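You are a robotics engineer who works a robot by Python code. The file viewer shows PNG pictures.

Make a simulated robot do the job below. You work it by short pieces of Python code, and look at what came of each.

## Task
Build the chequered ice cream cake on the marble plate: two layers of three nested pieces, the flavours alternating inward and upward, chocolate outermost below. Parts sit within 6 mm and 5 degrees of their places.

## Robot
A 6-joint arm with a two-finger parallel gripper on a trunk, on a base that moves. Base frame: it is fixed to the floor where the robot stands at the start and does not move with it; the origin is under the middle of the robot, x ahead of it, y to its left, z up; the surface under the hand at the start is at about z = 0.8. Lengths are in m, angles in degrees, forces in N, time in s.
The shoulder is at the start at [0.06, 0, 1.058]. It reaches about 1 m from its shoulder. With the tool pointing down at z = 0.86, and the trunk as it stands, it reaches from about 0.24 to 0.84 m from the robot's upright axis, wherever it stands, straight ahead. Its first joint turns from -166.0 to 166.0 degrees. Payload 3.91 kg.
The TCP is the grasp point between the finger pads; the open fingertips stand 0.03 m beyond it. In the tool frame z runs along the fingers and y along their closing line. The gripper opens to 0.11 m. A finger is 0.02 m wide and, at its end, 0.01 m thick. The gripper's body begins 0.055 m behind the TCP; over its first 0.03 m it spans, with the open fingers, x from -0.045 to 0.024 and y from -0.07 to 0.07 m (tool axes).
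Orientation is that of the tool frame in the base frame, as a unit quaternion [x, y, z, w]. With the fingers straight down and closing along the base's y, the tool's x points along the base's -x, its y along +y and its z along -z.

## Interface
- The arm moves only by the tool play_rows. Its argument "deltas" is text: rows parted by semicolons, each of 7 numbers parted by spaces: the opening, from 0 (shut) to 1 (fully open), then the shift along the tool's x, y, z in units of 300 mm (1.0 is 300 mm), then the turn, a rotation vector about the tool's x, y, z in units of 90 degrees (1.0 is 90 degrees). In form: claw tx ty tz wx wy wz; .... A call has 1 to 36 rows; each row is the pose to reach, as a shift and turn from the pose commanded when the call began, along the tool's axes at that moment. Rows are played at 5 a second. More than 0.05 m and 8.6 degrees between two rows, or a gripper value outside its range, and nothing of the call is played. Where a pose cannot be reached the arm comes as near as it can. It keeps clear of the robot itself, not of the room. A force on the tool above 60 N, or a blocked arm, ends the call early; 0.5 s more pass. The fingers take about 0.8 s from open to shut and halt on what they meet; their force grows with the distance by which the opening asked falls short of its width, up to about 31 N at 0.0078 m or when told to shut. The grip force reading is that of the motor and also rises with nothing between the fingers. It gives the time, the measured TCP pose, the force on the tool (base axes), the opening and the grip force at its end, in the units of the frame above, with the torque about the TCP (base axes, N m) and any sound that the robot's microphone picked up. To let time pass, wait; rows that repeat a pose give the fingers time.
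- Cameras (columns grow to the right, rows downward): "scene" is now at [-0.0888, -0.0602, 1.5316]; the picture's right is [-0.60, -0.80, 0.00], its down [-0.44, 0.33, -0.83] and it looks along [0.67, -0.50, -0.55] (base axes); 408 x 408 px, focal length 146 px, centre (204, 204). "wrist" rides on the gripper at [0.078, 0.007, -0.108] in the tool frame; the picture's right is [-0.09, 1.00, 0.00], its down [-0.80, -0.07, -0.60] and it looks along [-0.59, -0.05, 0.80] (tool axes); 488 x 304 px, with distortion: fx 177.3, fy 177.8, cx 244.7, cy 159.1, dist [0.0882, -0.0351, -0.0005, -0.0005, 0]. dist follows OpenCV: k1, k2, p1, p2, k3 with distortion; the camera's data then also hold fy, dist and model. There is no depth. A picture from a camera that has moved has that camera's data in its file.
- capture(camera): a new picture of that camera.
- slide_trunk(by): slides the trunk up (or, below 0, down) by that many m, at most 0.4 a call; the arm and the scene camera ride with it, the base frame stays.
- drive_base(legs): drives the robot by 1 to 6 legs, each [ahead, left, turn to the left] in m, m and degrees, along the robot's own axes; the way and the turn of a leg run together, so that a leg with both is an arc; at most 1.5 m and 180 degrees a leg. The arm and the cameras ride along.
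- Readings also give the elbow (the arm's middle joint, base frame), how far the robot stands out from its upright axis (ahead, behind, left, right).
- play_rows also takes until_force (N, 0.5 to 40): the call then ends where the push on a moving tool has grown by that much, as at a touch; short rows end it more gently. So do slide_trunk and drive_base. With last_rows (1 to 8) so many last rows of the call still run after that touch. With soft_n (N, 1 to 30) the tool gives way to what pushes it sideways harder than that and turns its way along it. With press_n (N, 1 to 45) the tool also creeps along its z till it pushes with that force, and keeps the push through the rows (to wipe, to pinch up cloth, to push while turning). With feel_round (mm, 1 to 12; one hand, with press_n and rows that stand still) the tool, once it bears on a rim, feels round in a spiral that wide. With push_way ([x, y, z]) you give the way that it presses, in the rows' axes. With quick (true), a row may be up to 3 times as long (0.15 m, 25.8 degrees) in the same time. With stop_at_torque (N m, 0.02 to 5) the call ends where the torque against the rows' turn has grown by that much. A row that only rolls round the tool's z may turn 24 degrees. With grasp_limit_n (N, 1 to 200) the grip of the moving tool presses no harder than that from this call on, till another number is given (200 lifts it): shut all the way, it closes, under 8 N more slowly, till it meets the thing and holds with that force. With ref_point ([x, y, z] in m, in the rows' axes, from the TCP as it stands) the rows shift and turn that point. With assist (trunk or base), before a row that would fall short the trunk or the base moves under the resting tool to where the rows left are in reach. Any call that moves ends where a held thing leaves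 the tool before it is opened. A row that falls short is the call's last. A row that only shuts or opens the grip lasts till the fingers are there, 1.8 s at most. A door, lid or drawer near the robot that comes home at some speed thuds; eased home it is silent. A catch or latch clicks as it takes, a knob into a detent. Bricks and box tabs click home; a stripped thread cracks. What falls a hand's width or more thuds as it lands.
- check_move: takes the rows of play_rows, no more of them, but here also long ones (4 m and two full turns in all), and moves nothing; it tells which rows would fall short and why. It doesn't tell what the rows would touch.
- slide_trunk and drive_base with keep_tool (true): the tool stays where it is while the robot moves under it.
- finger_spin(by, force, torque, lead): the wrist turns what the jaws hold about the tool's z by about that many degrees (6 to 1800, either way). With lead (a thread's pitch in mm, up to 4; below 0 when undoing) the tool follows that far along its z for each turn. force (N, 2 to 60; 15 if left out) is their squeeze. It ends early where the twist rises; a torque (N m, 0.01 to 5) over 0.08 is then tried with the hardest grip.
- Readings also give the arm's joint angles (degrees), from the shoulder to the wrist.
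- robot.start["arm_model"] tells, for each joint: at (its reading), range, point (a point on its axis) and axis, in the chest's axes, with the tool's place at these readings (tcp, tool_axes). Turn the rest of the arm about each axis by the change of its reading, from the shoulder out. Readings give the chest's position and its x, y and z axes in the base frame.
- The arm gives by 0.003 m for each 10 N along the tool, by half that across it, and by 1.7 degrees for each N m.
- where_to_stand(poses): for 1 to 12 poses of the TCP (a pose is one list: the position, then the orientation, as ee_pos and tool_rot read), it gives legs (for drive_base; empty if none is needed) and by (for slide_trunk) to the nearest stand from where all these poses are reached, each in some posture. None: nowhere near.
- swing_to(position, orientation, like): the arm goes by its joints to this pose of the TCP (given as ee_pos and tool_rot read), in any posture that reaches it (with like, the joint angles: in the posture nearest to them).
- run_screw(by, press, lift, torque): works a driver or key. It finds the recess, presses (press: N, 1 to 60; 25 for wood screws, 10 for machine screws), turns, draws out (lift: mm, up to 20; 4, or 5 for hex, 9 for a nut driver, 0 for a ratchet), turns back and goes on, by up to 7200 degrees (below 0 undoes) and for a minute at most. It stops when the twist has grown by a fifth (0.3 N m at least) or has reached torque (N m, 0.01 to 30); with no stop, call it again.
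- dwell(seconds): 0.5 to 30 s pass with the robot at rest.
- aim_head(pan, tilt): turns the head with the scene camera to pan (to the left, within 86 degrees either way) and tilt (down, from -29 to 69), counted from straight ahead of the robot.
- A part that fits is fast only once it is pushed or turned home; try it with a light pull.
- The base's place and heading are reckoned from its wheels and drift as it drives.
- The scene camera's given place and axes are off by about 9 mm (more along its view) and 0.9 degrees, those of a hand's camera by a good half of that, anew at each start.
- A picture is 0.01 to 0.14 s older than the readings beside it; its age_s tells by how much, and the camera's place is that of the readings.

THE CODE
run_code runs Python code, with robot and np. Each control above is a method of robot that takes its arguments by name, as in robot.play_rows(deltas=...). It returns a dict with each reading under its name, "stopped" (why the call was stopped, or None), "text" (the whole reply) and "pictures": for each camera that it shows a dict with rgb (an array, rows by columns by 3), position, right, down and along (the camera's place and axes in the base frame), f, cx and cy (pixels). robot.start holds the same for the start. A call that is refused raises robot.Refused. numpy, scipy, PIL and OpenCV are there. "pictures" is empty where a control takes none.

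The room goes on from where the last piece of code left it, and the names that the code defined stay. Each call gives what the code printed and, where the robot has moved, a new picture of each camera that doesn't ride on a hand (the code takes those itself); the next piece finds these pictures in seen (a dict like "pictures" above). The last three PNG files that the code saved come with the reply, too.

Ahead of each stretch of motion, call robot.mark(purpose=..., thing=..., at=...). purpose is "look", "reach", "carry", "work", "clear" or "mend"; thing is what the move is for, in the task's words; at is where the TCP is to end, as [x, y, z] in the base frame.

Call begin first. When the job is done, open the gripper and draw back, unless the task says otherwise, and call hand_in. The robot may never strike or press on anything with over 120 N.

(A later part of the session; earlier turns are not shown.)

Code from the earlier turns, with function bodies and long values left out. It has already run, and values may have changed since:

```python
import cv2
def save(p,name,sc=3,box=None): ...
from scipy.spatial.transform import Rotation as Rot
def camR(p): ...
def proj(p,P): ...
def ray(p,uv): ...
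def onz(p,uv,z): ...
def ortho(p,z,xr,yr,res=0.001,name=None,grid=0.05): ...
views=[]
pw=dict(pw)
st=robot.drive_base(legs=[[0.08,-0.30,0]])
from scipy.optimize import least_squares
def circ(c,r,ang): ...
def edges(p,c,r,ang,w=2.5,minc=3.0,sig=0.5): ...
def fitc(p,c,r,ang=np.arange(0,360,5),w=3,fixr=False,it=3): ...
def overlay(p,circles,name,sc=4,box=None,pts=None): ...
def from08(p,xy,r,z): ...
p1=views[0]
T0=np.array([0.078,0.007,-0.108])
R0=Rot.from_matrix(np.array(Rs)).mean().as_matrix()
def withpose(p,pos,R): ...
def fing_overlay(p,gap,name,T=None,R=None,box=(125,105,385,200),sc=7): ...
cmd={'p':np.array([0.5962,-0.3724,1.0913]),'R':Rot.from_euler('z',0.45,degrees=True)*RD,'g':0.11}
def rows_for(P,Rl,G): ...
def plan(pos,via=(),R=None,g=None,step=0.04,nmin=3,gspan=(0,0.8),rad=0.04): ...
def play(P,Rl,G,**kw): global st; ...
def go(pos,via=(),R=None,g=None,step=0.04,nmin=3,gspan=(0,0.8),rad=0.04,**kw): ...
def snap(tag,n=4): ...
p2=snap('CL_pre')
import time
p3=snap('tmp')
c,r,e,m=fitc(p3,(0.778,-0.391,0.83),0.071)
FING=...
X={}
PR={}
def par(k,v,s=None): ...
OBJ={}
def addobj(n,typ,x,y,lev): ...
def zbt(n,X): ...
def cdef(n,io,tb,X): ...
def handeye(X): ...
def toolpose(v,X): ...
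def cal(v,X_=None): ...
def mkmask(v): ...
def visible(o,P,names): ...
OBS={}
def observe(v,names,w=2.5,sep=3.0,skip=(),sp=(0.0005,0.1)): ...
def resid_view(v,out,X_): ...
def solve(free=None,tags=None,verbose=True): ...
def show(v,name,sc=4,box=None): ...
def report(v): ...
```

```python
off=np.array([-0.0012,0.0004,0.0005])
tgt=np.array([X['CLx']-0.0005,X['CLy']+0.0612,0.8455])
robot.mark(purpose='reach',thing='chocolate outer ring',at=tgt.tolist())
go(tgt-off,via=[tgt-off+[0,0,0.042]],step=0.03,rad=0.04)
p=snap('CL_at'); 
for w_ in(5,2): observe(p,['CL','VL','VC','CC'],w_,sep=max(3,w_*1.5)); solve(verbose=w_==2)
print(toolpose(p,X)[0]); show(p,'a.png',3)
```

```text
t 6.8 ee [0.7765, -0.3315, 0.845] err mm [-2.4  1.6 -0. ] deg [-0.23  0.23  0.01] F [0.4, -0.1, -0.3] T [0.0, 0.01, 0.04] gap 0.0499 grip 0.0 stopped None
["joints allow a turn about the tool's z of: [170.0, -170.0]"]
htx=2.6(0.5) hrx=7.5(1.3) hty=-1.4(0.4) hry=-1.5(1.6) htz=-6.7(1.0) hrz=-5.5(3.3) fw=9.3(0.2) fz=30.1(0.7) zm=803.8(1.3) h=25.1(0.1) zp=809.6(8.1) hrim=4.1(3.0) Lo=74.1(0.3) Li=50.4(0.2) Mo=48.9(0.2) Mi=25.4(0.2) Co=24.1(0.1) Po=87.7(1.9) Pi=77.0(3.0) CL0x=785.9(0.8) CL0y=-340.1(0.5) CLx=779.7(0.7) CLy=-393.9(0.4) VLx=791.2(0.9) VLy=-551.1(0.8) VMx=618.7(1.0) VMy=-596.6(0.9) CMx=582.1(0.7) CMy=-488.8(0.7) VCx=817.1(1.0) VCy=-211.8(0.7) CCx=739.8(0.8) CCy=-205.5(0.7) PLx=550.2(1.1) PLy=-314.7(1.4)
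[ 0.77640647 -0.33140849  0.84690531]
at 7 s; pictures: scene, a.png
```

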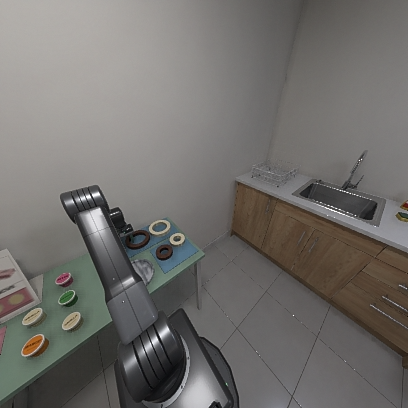

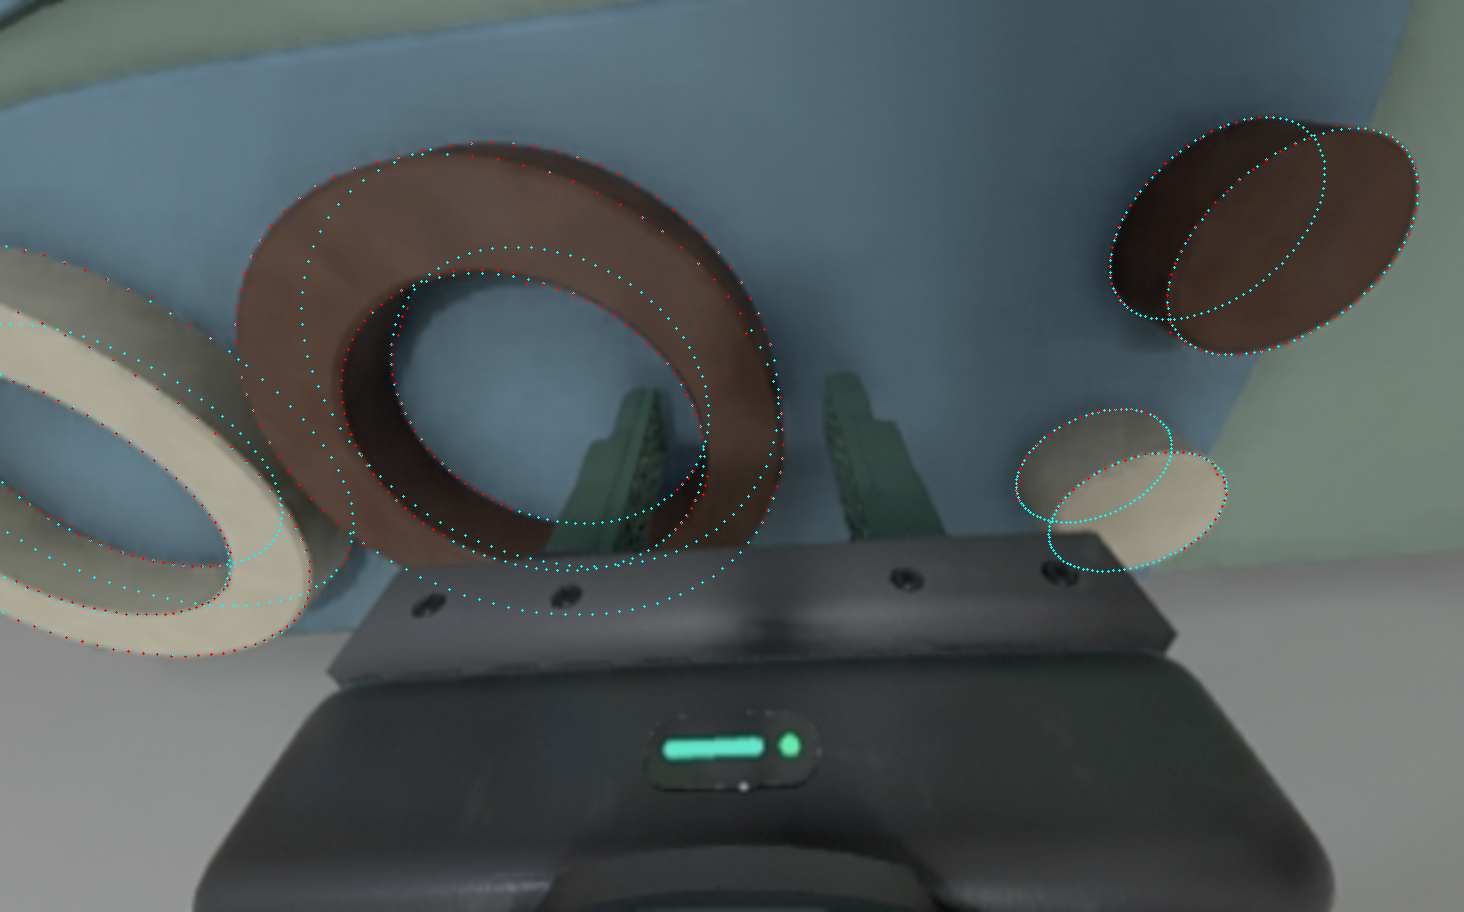

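```python
q=cmd['p']+[0.0025,-0.0005,-0.003]
robot.mark(purpose='reach',thing='chocolate outer ring',at=(q+off).tolist())
play([q,q],[cmd['R']]*2,[0.04,0.0],grasp_limit_n=20)
p=snap('CL_grip'); addobj('CLg','L',X['CLx'],X['CLy'],'m')
for w_ in(5,2): observe(p,['CLg','VL','VC','CC'],w_,sep=max(3,w_*1.5),sp=(0.0007,0.1)); solve(verbose=w_==2)
print(toolpose(p,X)[0]); show(p,'a.png',3)
def offs():
    for v in views:
        if v['tag'] in OBS:
            c=v['cmd']; tp,tR=toolpose(v,X)
            print(v['tag'],'ee',((v['ee']-c['p'])*1e3).round(1),'cam',((v['position']-c['R'].apply(T0)-c['p'])*1e3).round(1),'fit',((tp-c['p'])*1e3).round(1),np.degrees((Rot.from_matrix(tR)*c['R'].inv()).as_rotvec()).round(2))
offs()
```

```text
t 8.5 ee [0.7791, -0.3314, 0.8438] err mm [-2.3  2.2  1.8] deg [-0.    0.23 -0.11] F [-1.0, -0.1, 0.5] T [-0.05, -0.01, 0.01] gap 0.0227 grip 18.5 stopped None
["joints allow a turn about the tool's z of: [170.0, -170.0]"]
htx=2.8(0.5) hrx=7.4(1.2) hty=-1.4(0.4) hry=-2.4(1.4) htz=-6.6(1.0) hrz=-5.2(3.3) fw=9.3(0.2) fz=30.1(0.7) zm=804.1(1.2) h=25.0(0.1) zp=809.6(8.1) hrim=4.1(3.0) Lo=74.0(0.2) Li=50.3(0.2) Mo=48.9(0.2) Mi=25.4(0.2) Co=24.1(0.1) Po=87.7(1.9) Pi=77.0(3.0) CL0x=786.0(0.8) CL0y=-340.1(0.5) CLx=779.8(0.6) CLy=-393.9(0.4) VLx=791.2(0.9) VLy=-551.0(0.7) VMx=618.8(1.0) VMy=-596.3(0.9) CMx=582.2(0.7) CMy=-488.6(0.7) VCx=817.2(0.9) VCy=-211.9(0.7) CCx=739.9(0.8) CCy=-205.6(0.7) PLx=550.5(1.1) PLy=-314.6(1.4) CLgx=781.2(0.7) CLgy=-394.1(0.4)
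[ 0.77842416 -0.33229504  0.84286194]
drive ee [-0.3 -0.3 -0.1] cam [0.4 0.6 0.5] fit [-0.2  0.5  0.1] [0.01 0.08 0.05]
CL_pre ee [-1.7  0.7  0.8] cam [-1.8  1.4  2.1] fit [-1.3  0.6  0.4] [-0.27  0.14 -0.02]
CL_at ee [-2.4  1.6 -0. ] cam [-1.5  2.4  1.7] fit [-2.3  1.7  2.2] [-0.31  0.22  0.01]
CL_grip ee [-2.3  2.2  1.8] cam [-2.   0.6  2.1] fit [-3.   1.3  0.9] [-0.01  0.21  0.01]
at 9 s; pictures: scene, a.png
```

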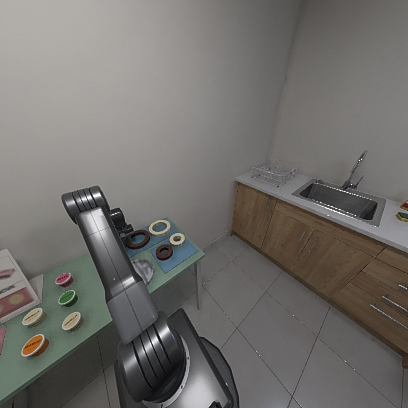

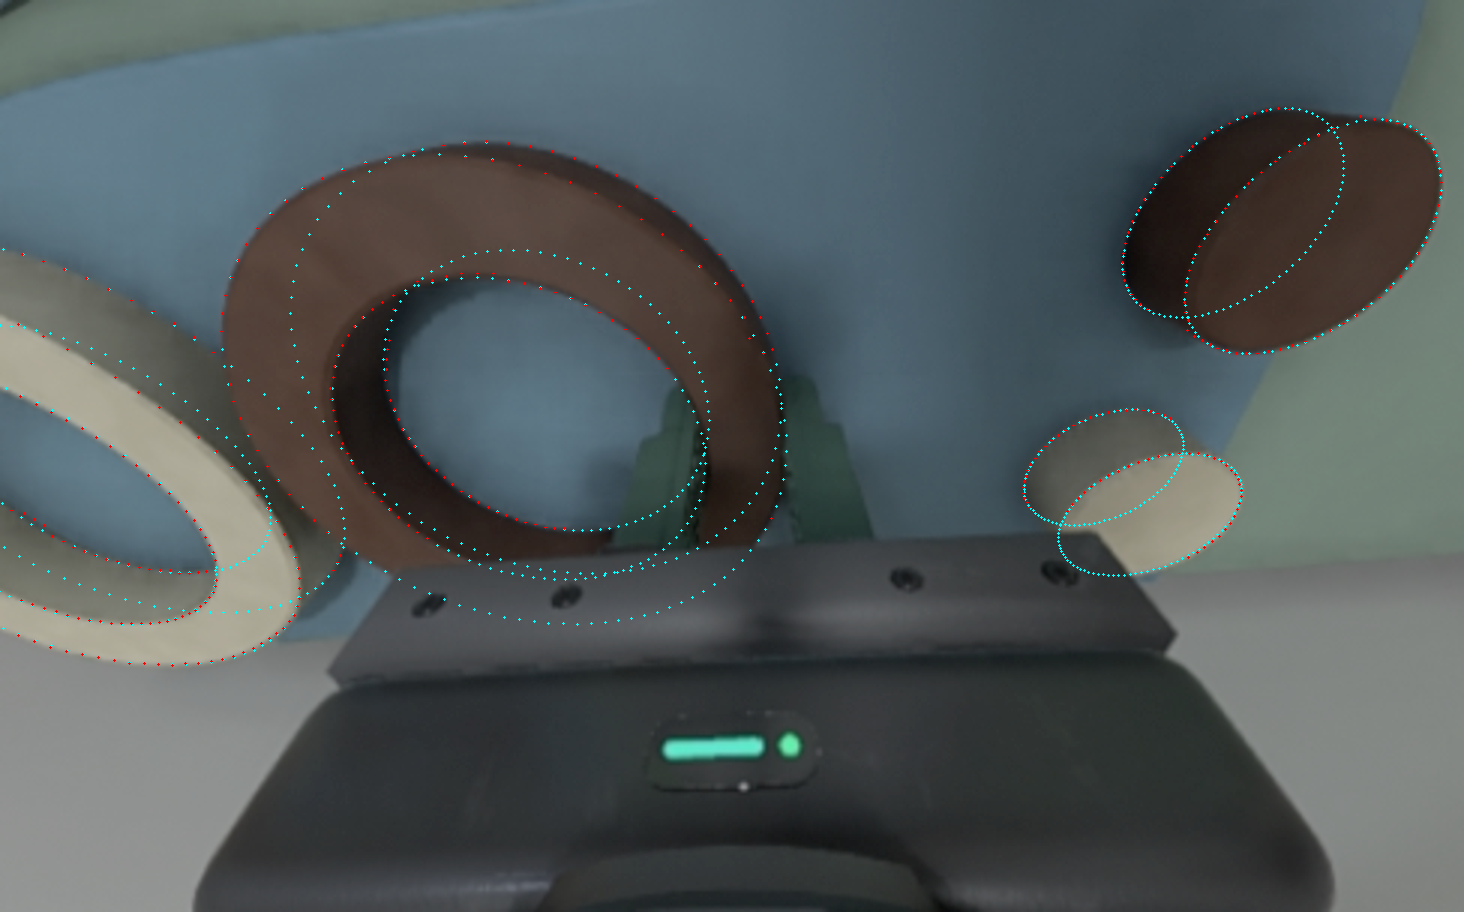

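```python
def objcam(p,c,tilt):
    R=Rot.from_rotvec([tilt[0],tilt[1],0]).as_matrix()
    return withpose(p,R.T@(p['position']-c),R.T@camR(p))
def fitfree(v,typ,c,tilt=(0,0),ws=(5,2.5,1.5),name=None,use=None,sz=0.003,others=(),box=None,sc=3):
    # c: centre of the top face, base frame
    v2=dict(v); v2.pop('xmask',None); mkmask(v2); p=cal(v2); x=np.r_[c,tilt]; x0=x.copy(); ang=np.arange(0,360,1.)
    Ro,Ri,h=X[typ+'o'],X.get(typ+'i',-1),X['h']
    for w_ in ws:
        q=objcam(p,x[:3],x[3:]); cs=[]
        for io,r in(('o',Ro),('i',Ri)):
            if r<0: continue
            for tb,z in(('t',0),('b',-h)):
                P=circ([0,0,z],r,ang); d=q['position']-P; d/=np.linalg.norm(d,axis=1,keepdims=True); ok=np.ones(360,bool)
                for s_ in np.arange(0.001,0.08,0.001):
                    Q=P+d*s_; rr=np.hypot(Q[:,0],Q[:,1]); ok&=~((Q[:,2]>-h)&(Q[:,2]<0)&(rr<Ro)&(rr>Ri))
                if others: ok&=visible(p['position'],P+x[:3],others)
                cs.append((io+tb,z,r,ok,proj(q,P)))
        out=[]
        for i,(k,z,r,ok,uv) in enumerate(cs):
            if use and k not in use: continue
            oth=np.concatenate([a[4][a[3]] for j,a in enumerate(cs) if j!=i]+[np.full((1,2),9e3)])
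            sel=ok&(np.linalg.norm(uv[:,None]-oth[None],axis=2).min(1)>max(3,1.5*w_))&(ang%4==0)
            if sel.sum():
                e=edges(q,[0,0,z],r,ang[sel],w_,minc=2.5)
                if len(e): out.append((z,r,e))
        def f(y):
            y=y/1000; q=objcam(p,y[:3],y[3:]); r=np.concatenate([np.linalg.norm(onz(q,e,z)[:,:2],axis=1)-r for z,r,e in out])/0.0004
            return np.r_[0.6*np.sign(r)*np.sqrt(np.log1p(r*r)),(y[2]-x0[2])/sz,y[3:]/0.05]
        x=least_squares(f,x*1000).x/1000
    q=objcam(p,x[:3],x[3:]); R=Rot.from_rotvec([x[3],x[4],0]); bot=x[:3]+R.apply([0,0,-h])
    print('top',(x[:3]*1e3).round(1),'bottom',(bot*1e3).round(1),'tilt',np.degrees(x[3:]).round(2),'top-TCP',((x[:3]-toolpose(v,X)[0])*1e3).round(1),'n',[len(o[2]) for o in out])
    if name: overlay(q,[([0,0,z],r) for z,r,e in out],name,sc,box,np.concatenate([o[2] for o in out]))
    m=np.zeros((304,488),np.uint8); a=np.arange(0,361,5.)
    for i in range(len(a)-1):
        P=np.concatenate([circ([0,0,z],max(r,0),a[i:i+2]) for z in(0,-h) for r in(Ro,Ri)])
        cv2.fillConvexPoly(m,cv2.convexHull(np.clip(proj(q,P),-2000,2000).round().astype(np.int32)),1)
    return x,bot,cv2.dilate(m,np.ones((7,7),np.uint8))
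rel=np.array([X['CLgx'],X['CLgy'],X['zm']+X['h']])-toolpose(p,X)[0]
off=np.array([-0.001,0.001,0.001])
tgt=np.array([X['PLx']-rel[0],X['PLy']-rel[1],0.872])
robot.mark(purpose='carry',thing='chocolate outer ring',at=[tgt[0],tgt[1],0.848])
go(tgt-off,via=[cmd['p']+[0,0,0.06],tgt-off+[0.01,0,0.03]],step=0.04)
p=snap('CL_hover')
xh,bot,m=fitfree(p,'L',toolpose(p,X)[0]+rel,name='a.png'); p['xmask']=m
save(p,'w.png',4)
```

```text
t 11.6 ee [0.5475, -0.2525, 0.8709] err mm [-1.1  1.4 -0.1] deg [0.11 0.23 0.01] F [0.4, 0.1, -1.9] T [0.08, 0.0, 0.0] gap 0.0226 grip 18.0 stopped None
["joints allow a turn about the tool's z of: [150.0, -180.0]"]
top [ 550.3 -314.   856.6] bottom [ 550.3 -314.   831.6] tilt [0.09 0.12] top-TCP [  2.8 -61.8 -14.5] n [45, 21, 45, 32]
at 12 s; pictures: scene, a.png, w.png
```

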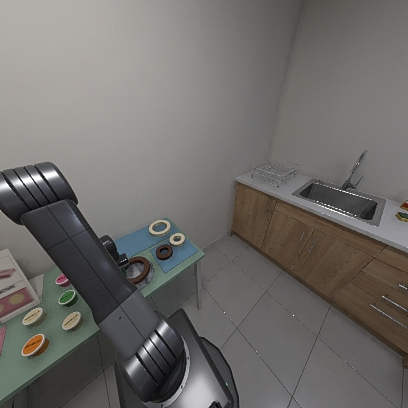

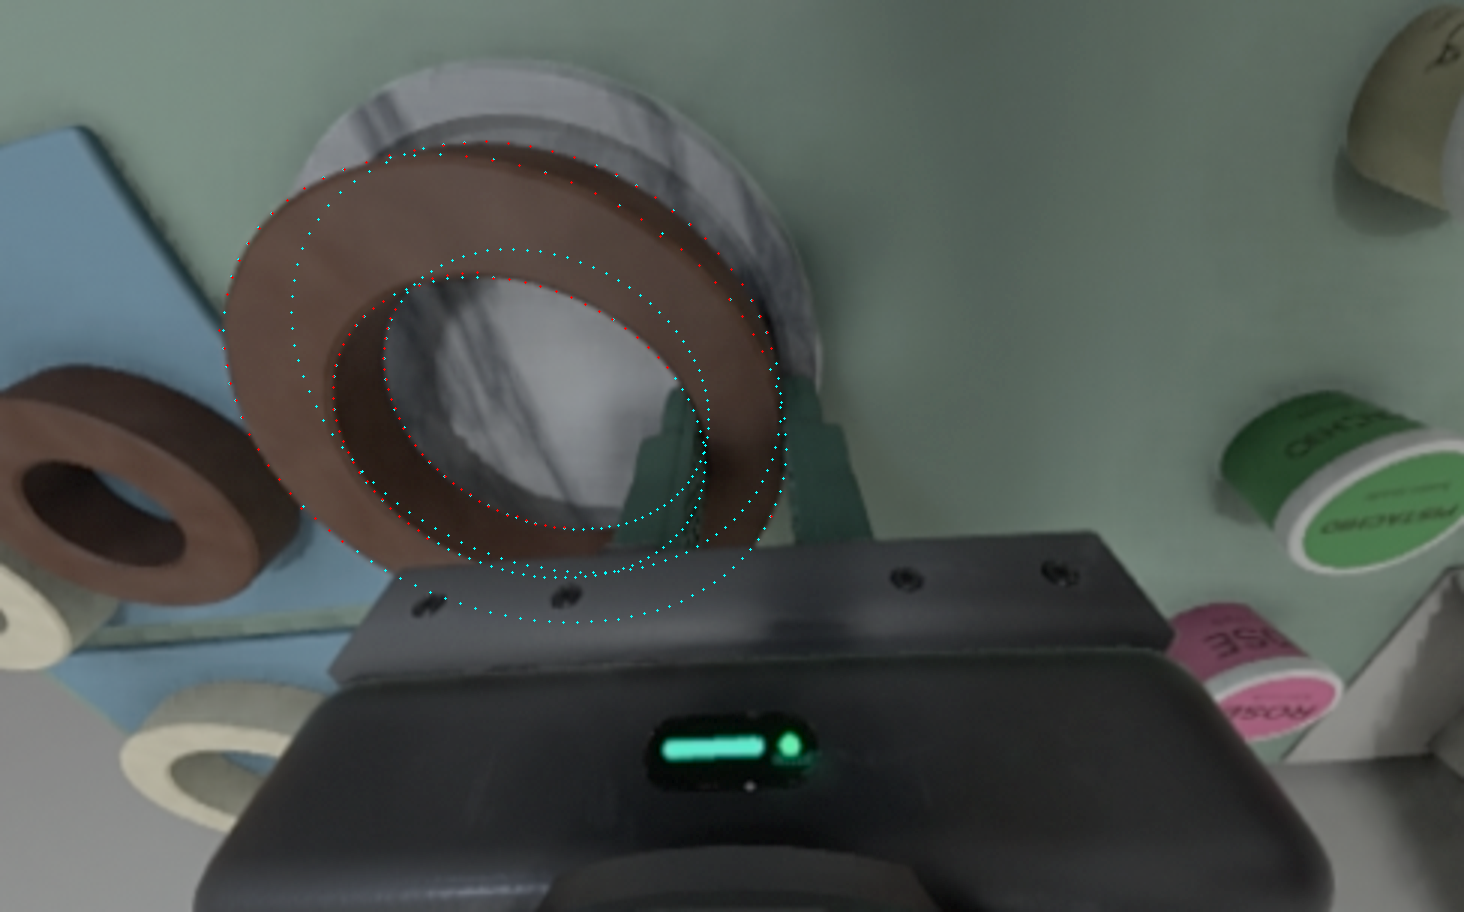

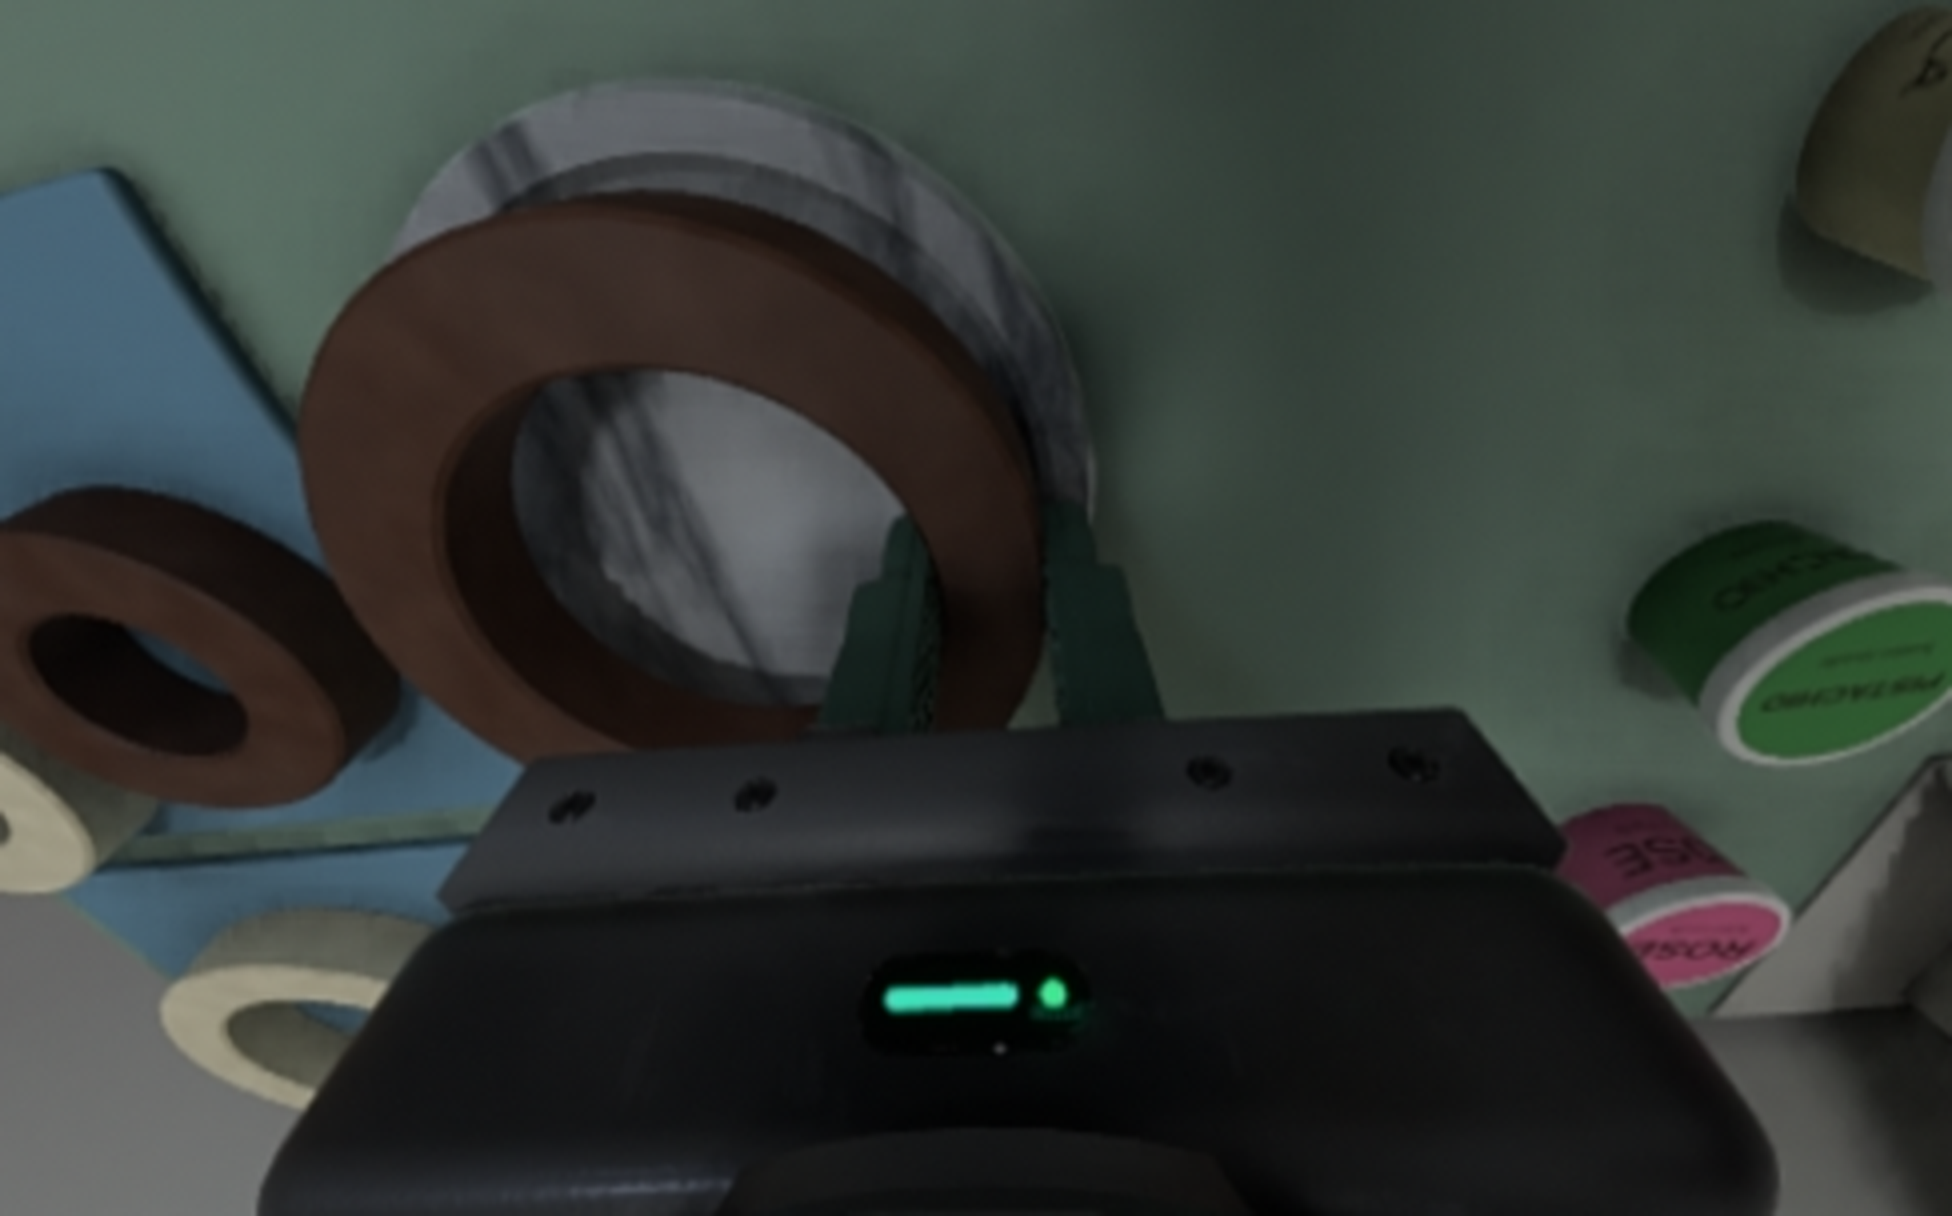

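```python
pH=p
for w_ in(4,3,2,1.5):
    observe(pw,['VL','VM','CM','CC','PL'],w_,sep=3,sp=(0.005,0.5)); observe(pH,['CM','VM','VL','PL'],w_,sep=3,sp=(0.0007,0.1),skip=[('PL','i','t'),('PL','i','b')])
    if w_>2: solve(free=[k for k in X if k.startswith('start_') or k.startswith('CL_hover_')],tags=['start','CL_hover'],verbose=2)
    else: solve(verbose=1)
report(pw);report(pH);offs()
show(pw,'a.png',8,(0,40,230,215)); show(pH,'b.png',6,(0,0,300,230)); ortho(cal(pw),0.81,(0.44,0.66),(-0.43,-0.2),0.00025,'c.png',grid=0.02);
```

```text
start_tx=0.4(0.9) start_rx=-1.5(1.4) start_ty=2.1(0.6) start_ry=-0.2(1.3) start_tz=1.1(0.8) start_rz=5.2(1.3) CL_hover_tx=0.0(0.2) CL_hover_rx=0.7(1.1) CL_hover_ty=-0.0(0.3) CL_hover_ry=-0.1(0.9) CL_hover_tz=-0.7(0.4) CL_hover_rz=-1.6(0.8)
start_tx=0.2(0.8) start_rx=-1.7(1.3) start_ty=1.8(0.6) start_ry=-0.6(1.3) start_tz=0.8(0.8) start_rz=5.6(1.2) CL_hover_tx=0.0(0.2) CL_hover_rx=0.6(1.1) CL_hover_ty=-0.0(0.3) CL_hover_ry=-0.1(0.9) CL_hover_tz=-0.7(0.4) CL_hover_rz=-1.6(0.8)
htx=2.7(0.5) hrx=7.4(1.0) hty=-1.4(0.3) hry=-2.2(1.2) htz=-6.6(1.0) hrz=-5.3(2.5) fw=9.3(0.2) fz=30.1(0.7) zm=805.0(1.1) h=24.9(0.1) zp=808.8(3.2) hrim=4.1(2.9) Lo=73.7(0.2) Li=50.1(0.1) Mo=48.9(0.1) Mi=25.2(0.1) Co=24.0(0.1) Po=88.0(0.4) Pi=79.1(0.5) CL0x=785.4(0.7) CL0y=-340.1(0.5) CLx=779.4(0.6) CLy=-393.7(0.4) VLx=790.8(0.8) VLy=-550.2(0.6) VMx=618.6(0.8) VMy=-595.9(0.7) CMx=582.1(0.6) CMy=-488.3(0.6) VCx=816.7(0.7) VCy=-212.6(0.5) CCx=739.8(0.7) CCy=-206.3(0.5) PLx=550.2(0.6) PLy=-314.5(0.6) CLgx=780.9(0.6) CLgy=-393.9(0.4)
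htx=2.7(0.5) hrx=7.4(1.0) hty=-1.4(0.3) hry=-2.1(1.2) htz=-6.6(1.0) hrz=-5.2(2.5) fw=9.3(0.2) fz=30.1(0.7) zm=805.0(1.1) h=24.9(0.1) zp=808.8(3.2) hrim=4.1(2.9) Lo=73.7(0.2) Li=50.1(0.1) Mo=48.9(0.1) Mi=25.2(0.1) Co=24.0(0.1) Po=88.1(0.4) Pi=79.2(0.6) CL0x=785.4(0.7) CL0y=-340.1(0.5) CLx=779.4(0.6) CLy=-393.7(0.4) VLx=790.8(0.8) VLy=-550.2(0.6) VMx=618.6(0.8) VMy=-595.8(0.7) CMx=582.1(0.6) CMy=-488.3(0.6) VCx=816.7(0.7) VCy=-212.6(0.5) CCx=739.8(0.7) CCy=-206.3(0.5) PLx=550.2(0.6) PLy=-314.5(0.6) CLgx=780.9(0.6) CLgy=-393.9(0.4)
('VL', 'o', 't') 58 -0.01 0.20; ('VL', 'o', 'b') 26 0.07 0.19; ('VL', 'i', 't') 58 -0.25 0.26; ('VL', 'i', 'b') 23 -0.24 0.24; ('VM', 'o', 't') 90 0.11 0.15; ('VM', 'o', 'b') 20 0.12 0.12; ('VM', 'i', 't') 47 -0.11 0.14; ('VM', 'i', 'b') 5 -0.01 0.17; ('CM', 'o', 't') 80 -0.01 0.15; ('CM', 'o', 'b') 42 -0.12 0.12; ('CM', 'i', 't') 49 0.12 0.20; ('CM', 'i', 'b') 14 -0.01 0.01; ('CC', 'o', 't') 52 -0.00 0.16; ('CC', 'o', 'b') 27 -0.44 0.44; ('PL', 'o', 't') 33 -0.00 0.17; ('PL', 'i', 't') 32 0.03 0.21; 
('CM', 'o', 't') 62 0.01 0.17; ('CM', 'o', 'b') 25 0.00 0.12; ('CM', 'i', 't') 53 -0.00 0.16; ('CM', 'i', 'b') 10 -0.61 0.61; ('VM', 'o', 't') 29 0.02 0.21; ('VM', 'o', 'b') 3 -0.01 0.23; ('VL', 'o', 't') 36 0.34 0.39; ('VL', 'o', 'b') 15 0.38 0.47; ('VL', 'i', 't') 28 -0.25 0.25; ('VL', 'i', 'b') 1 -4.28 4.28; ('PL', 'o', 't') 11 -0.08 0.22; 
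drive ee [-0.3 -0.3 -0.1] cam [0.4 0.6 0.5] fit [-0.1  0.6  0.1] [-0.    0.08  0.06]
CL_pre ee [-1.7  0.7  0.8] cam [-1.8  1.4  2.1] fit [-1.3  0.7  0.3] [-0.27  0.14 -0.03]
CL_at ee [-2.4  1.6 -0. ] cam [-1.5  2.4  1.7] fit [-2.3  1.5  2.3] [-0.32  0.22 -0.  ]
CL_grip ee [-2.3  2.2  1.8] cam [-2.   0.6  2.1] fit [-2.9  1.2  1. ] [-0.02  0.21 -0.01]
CL_hover ee [-1.1  1.4 -0.1] cam [-0.7  1.6  0.7] fit [-1.4  1.6 -0. ] [ 0.17  0.22 -0.  ]
at 12 s; pictures: a.png, b.png, c.png
```

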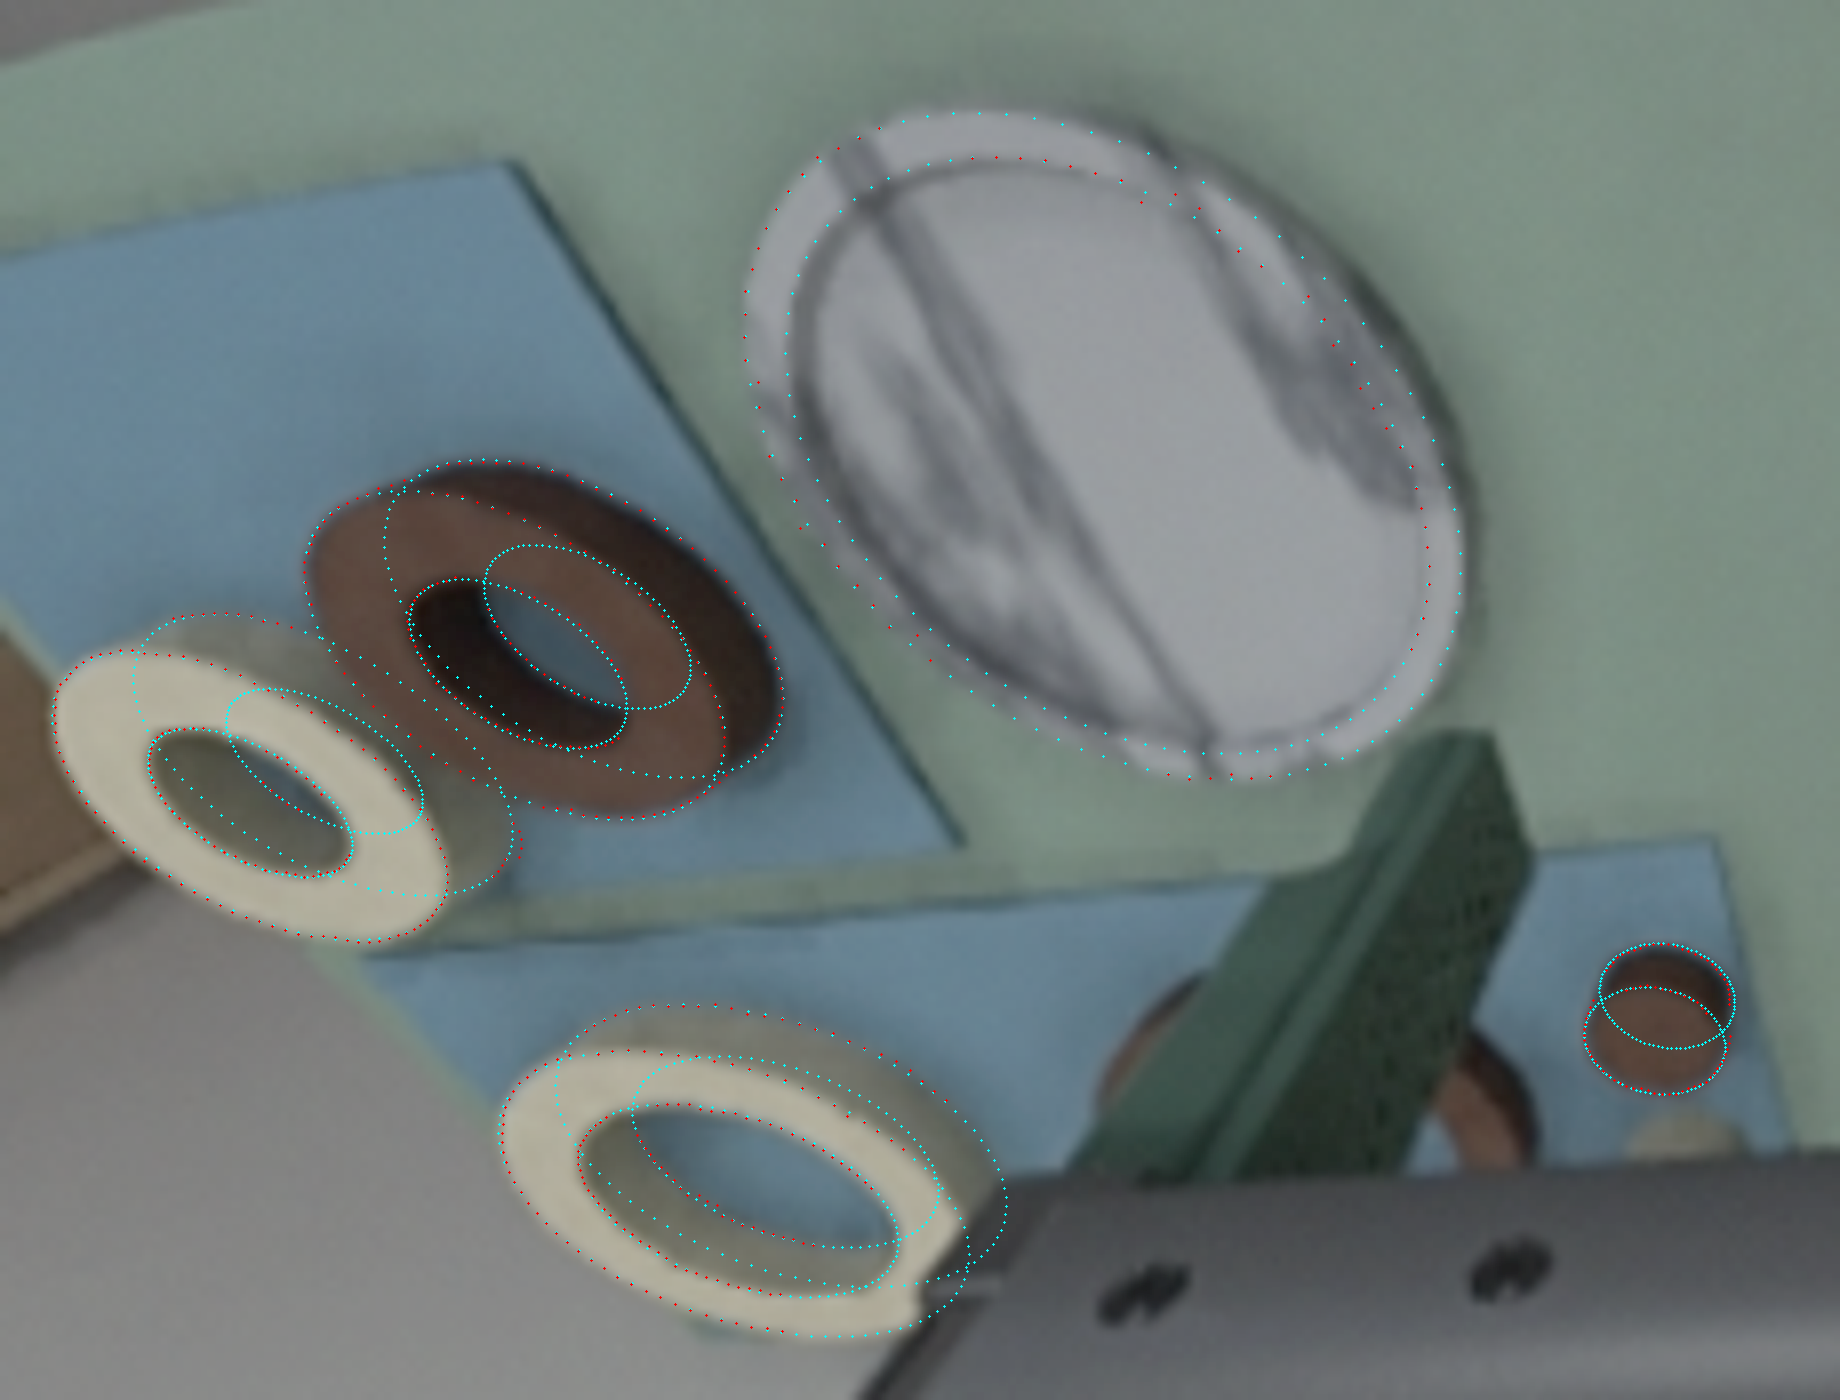

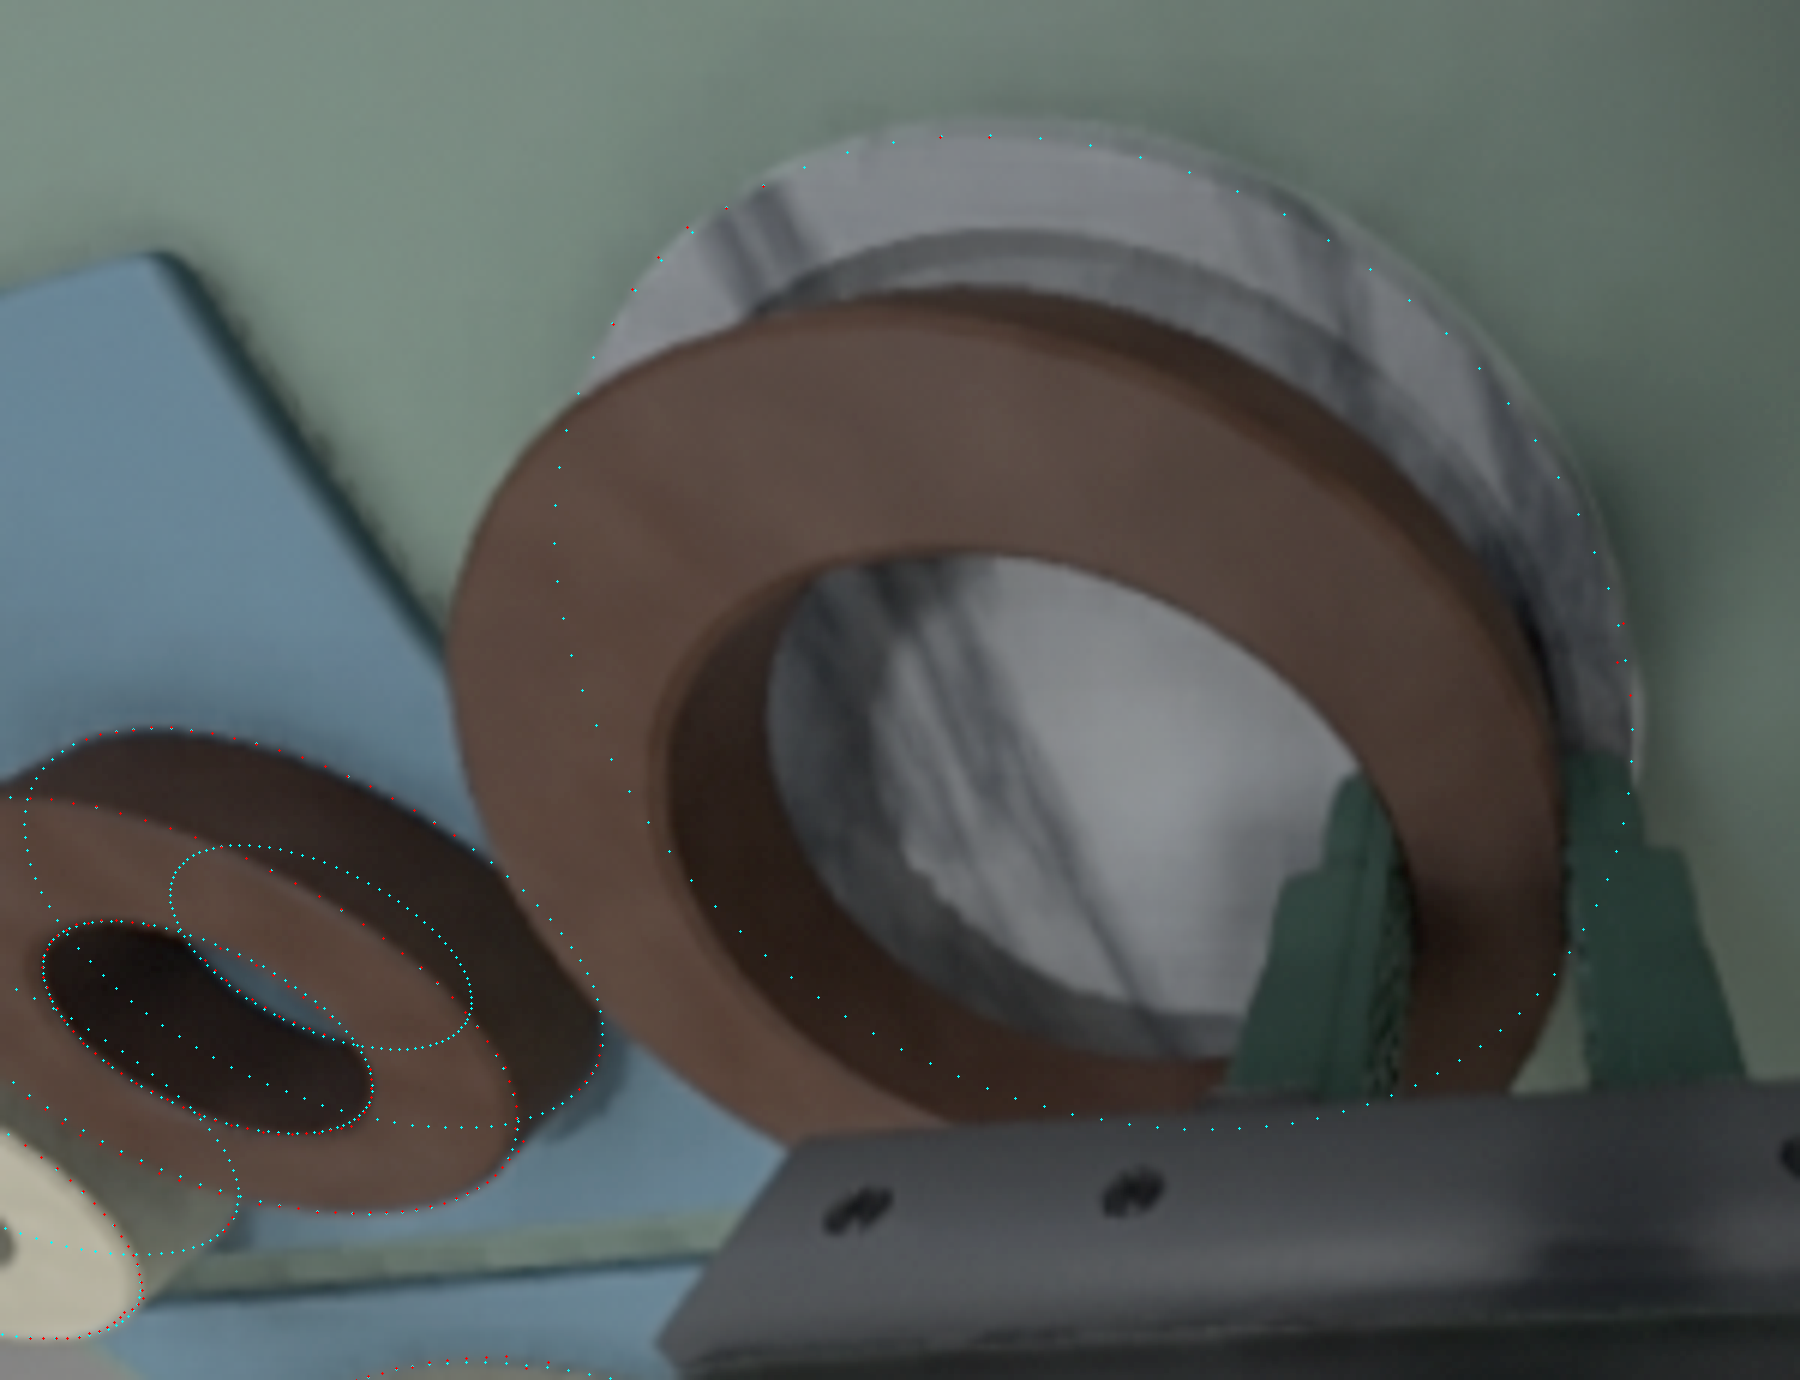

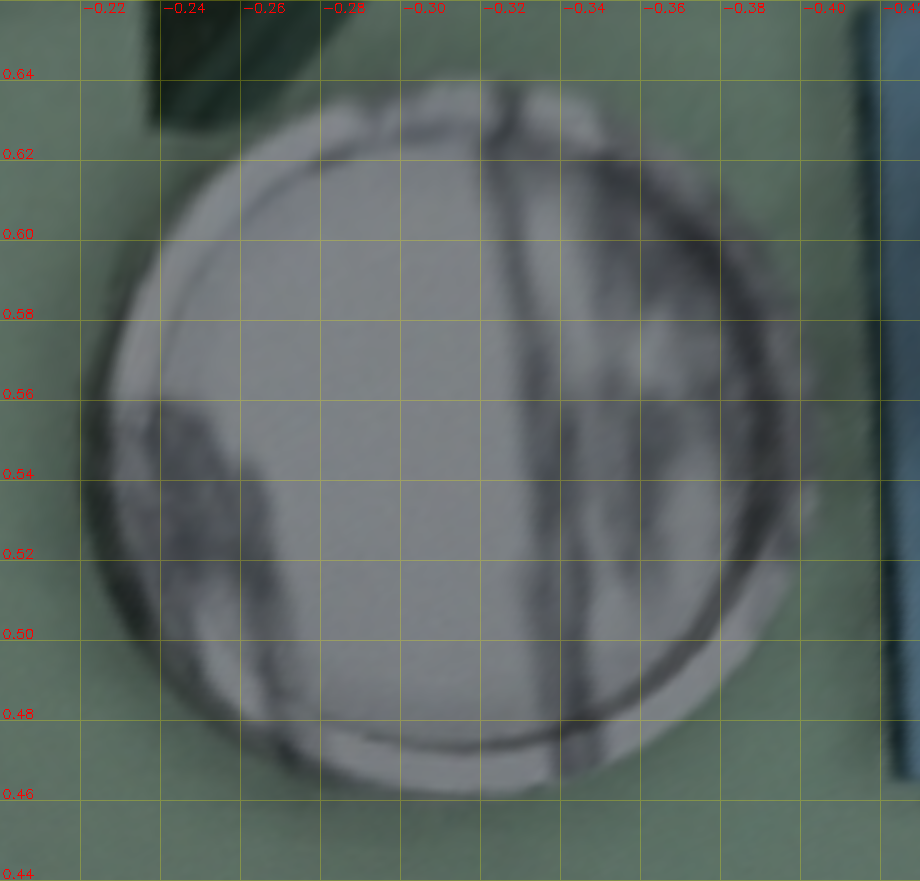

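```python
xh,bot,m=fitfree(pH,'L',xh[:3])
d=np.array([X['PLx']-bot[0],X['PLy']-bot[1],0.8045-bot[2]]); print(d)
c0=cmd['p'].copy()
P=[c0+[d[0],d[1],z] for z in(-0.005,-0.010,-0.014,-0.018,-0.0205,-0.0225,-0.024,-0.0255,d[2])]
robot.mark(purpose='carry',thing='chocolate outer ring',at=[0.5475,-0.253,0.848])
play(P,[cmd['R']]*len(P),[0]*len(P),until_force=3)
p=snap('CL_down'); xh,bot,m=fitfree(p,'L',toolpose(p,X)[0]+rel); p['xmask']=m
for w_ in(4,2): observe(p,['CM','VM','VL','PL'],w_,sep=3,sp=(0.0007,0.1),skip=[('PL','i','t'),('PL','i','b')]); solve(free=[k for k in X if k.startswith(p['tag']+'_')],tags=[p['tag']],verbose=2)
xh,bot,m=fitfree(p,'L',xh[:3]); print(toolpose(p,X)[0]); show(p,'a.png',6,(0,0,300,230))
```

```text
top [ 549.7 -313.8  857. ] bottom [ 549.7 -313.7  832. ] tilt [0.13 0.05] top-TCP [  2.5 -61.5 -14. ] n [45, 21, 44, 32]
[ 0.00055218 -0.00073877 -0.02754541]
t 13.9 ee [0.5474, -0.2532, 0.848] err mm [-1.8  1.4  4.5] deg [-0.    0.23  0.01] F [1.0, 0.1, -1.6] T [0.05, -0.05, 0.01] gap 0.0226 grip 17.9 stopped stopped in row 9: the force on the tool changed by as much as was asked; the commanded pose now lies on the row's line, as far along as the tool got
["joints allow a turn about the tool's z of: [150.0, -180.0]", "stopped in row 9: the force on the tool changed by as much as was asked; the commanded pose now lies on the row's line, as far along as the tool got"]
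top [ 549.7 -315.4  834.3] bottom [ 549.7 -315.4  809.4] tilt [-0.02 -0.07] top-TCP [  2.5 -61.5 -13.6] n [45, 20, 45, 32]
CL_down_tx=0.3(0.2) CL_down_rx=-0.0(1.2) CL_down_ty=0.2(0.3) CL_down_ry=-1.3(0.9) CL_down_tz=0.2(0.3) CL_down_rz=0.2(0.8)
CL_down_tx=0.2(0.2) CL_down_rx=-0.1(1.2) CL_down_ty=0.3(0.3) CL_down_ry=-1.3(0.9) CL_down_tz=0.3(0.3) CL_down_rz=0.2(0.7)
top [ 549.9 -315.1  834.6] bottom [ 550.  -315.1  809.7] tilt [-0.01 -0.16] top-TCP [  2.5 -61.5 -13.6] n [45, 20, 45, 32]
[ 0.54737659 -0.25366364  0.84816059]
at 14 s; pictures: scene, a.png
```

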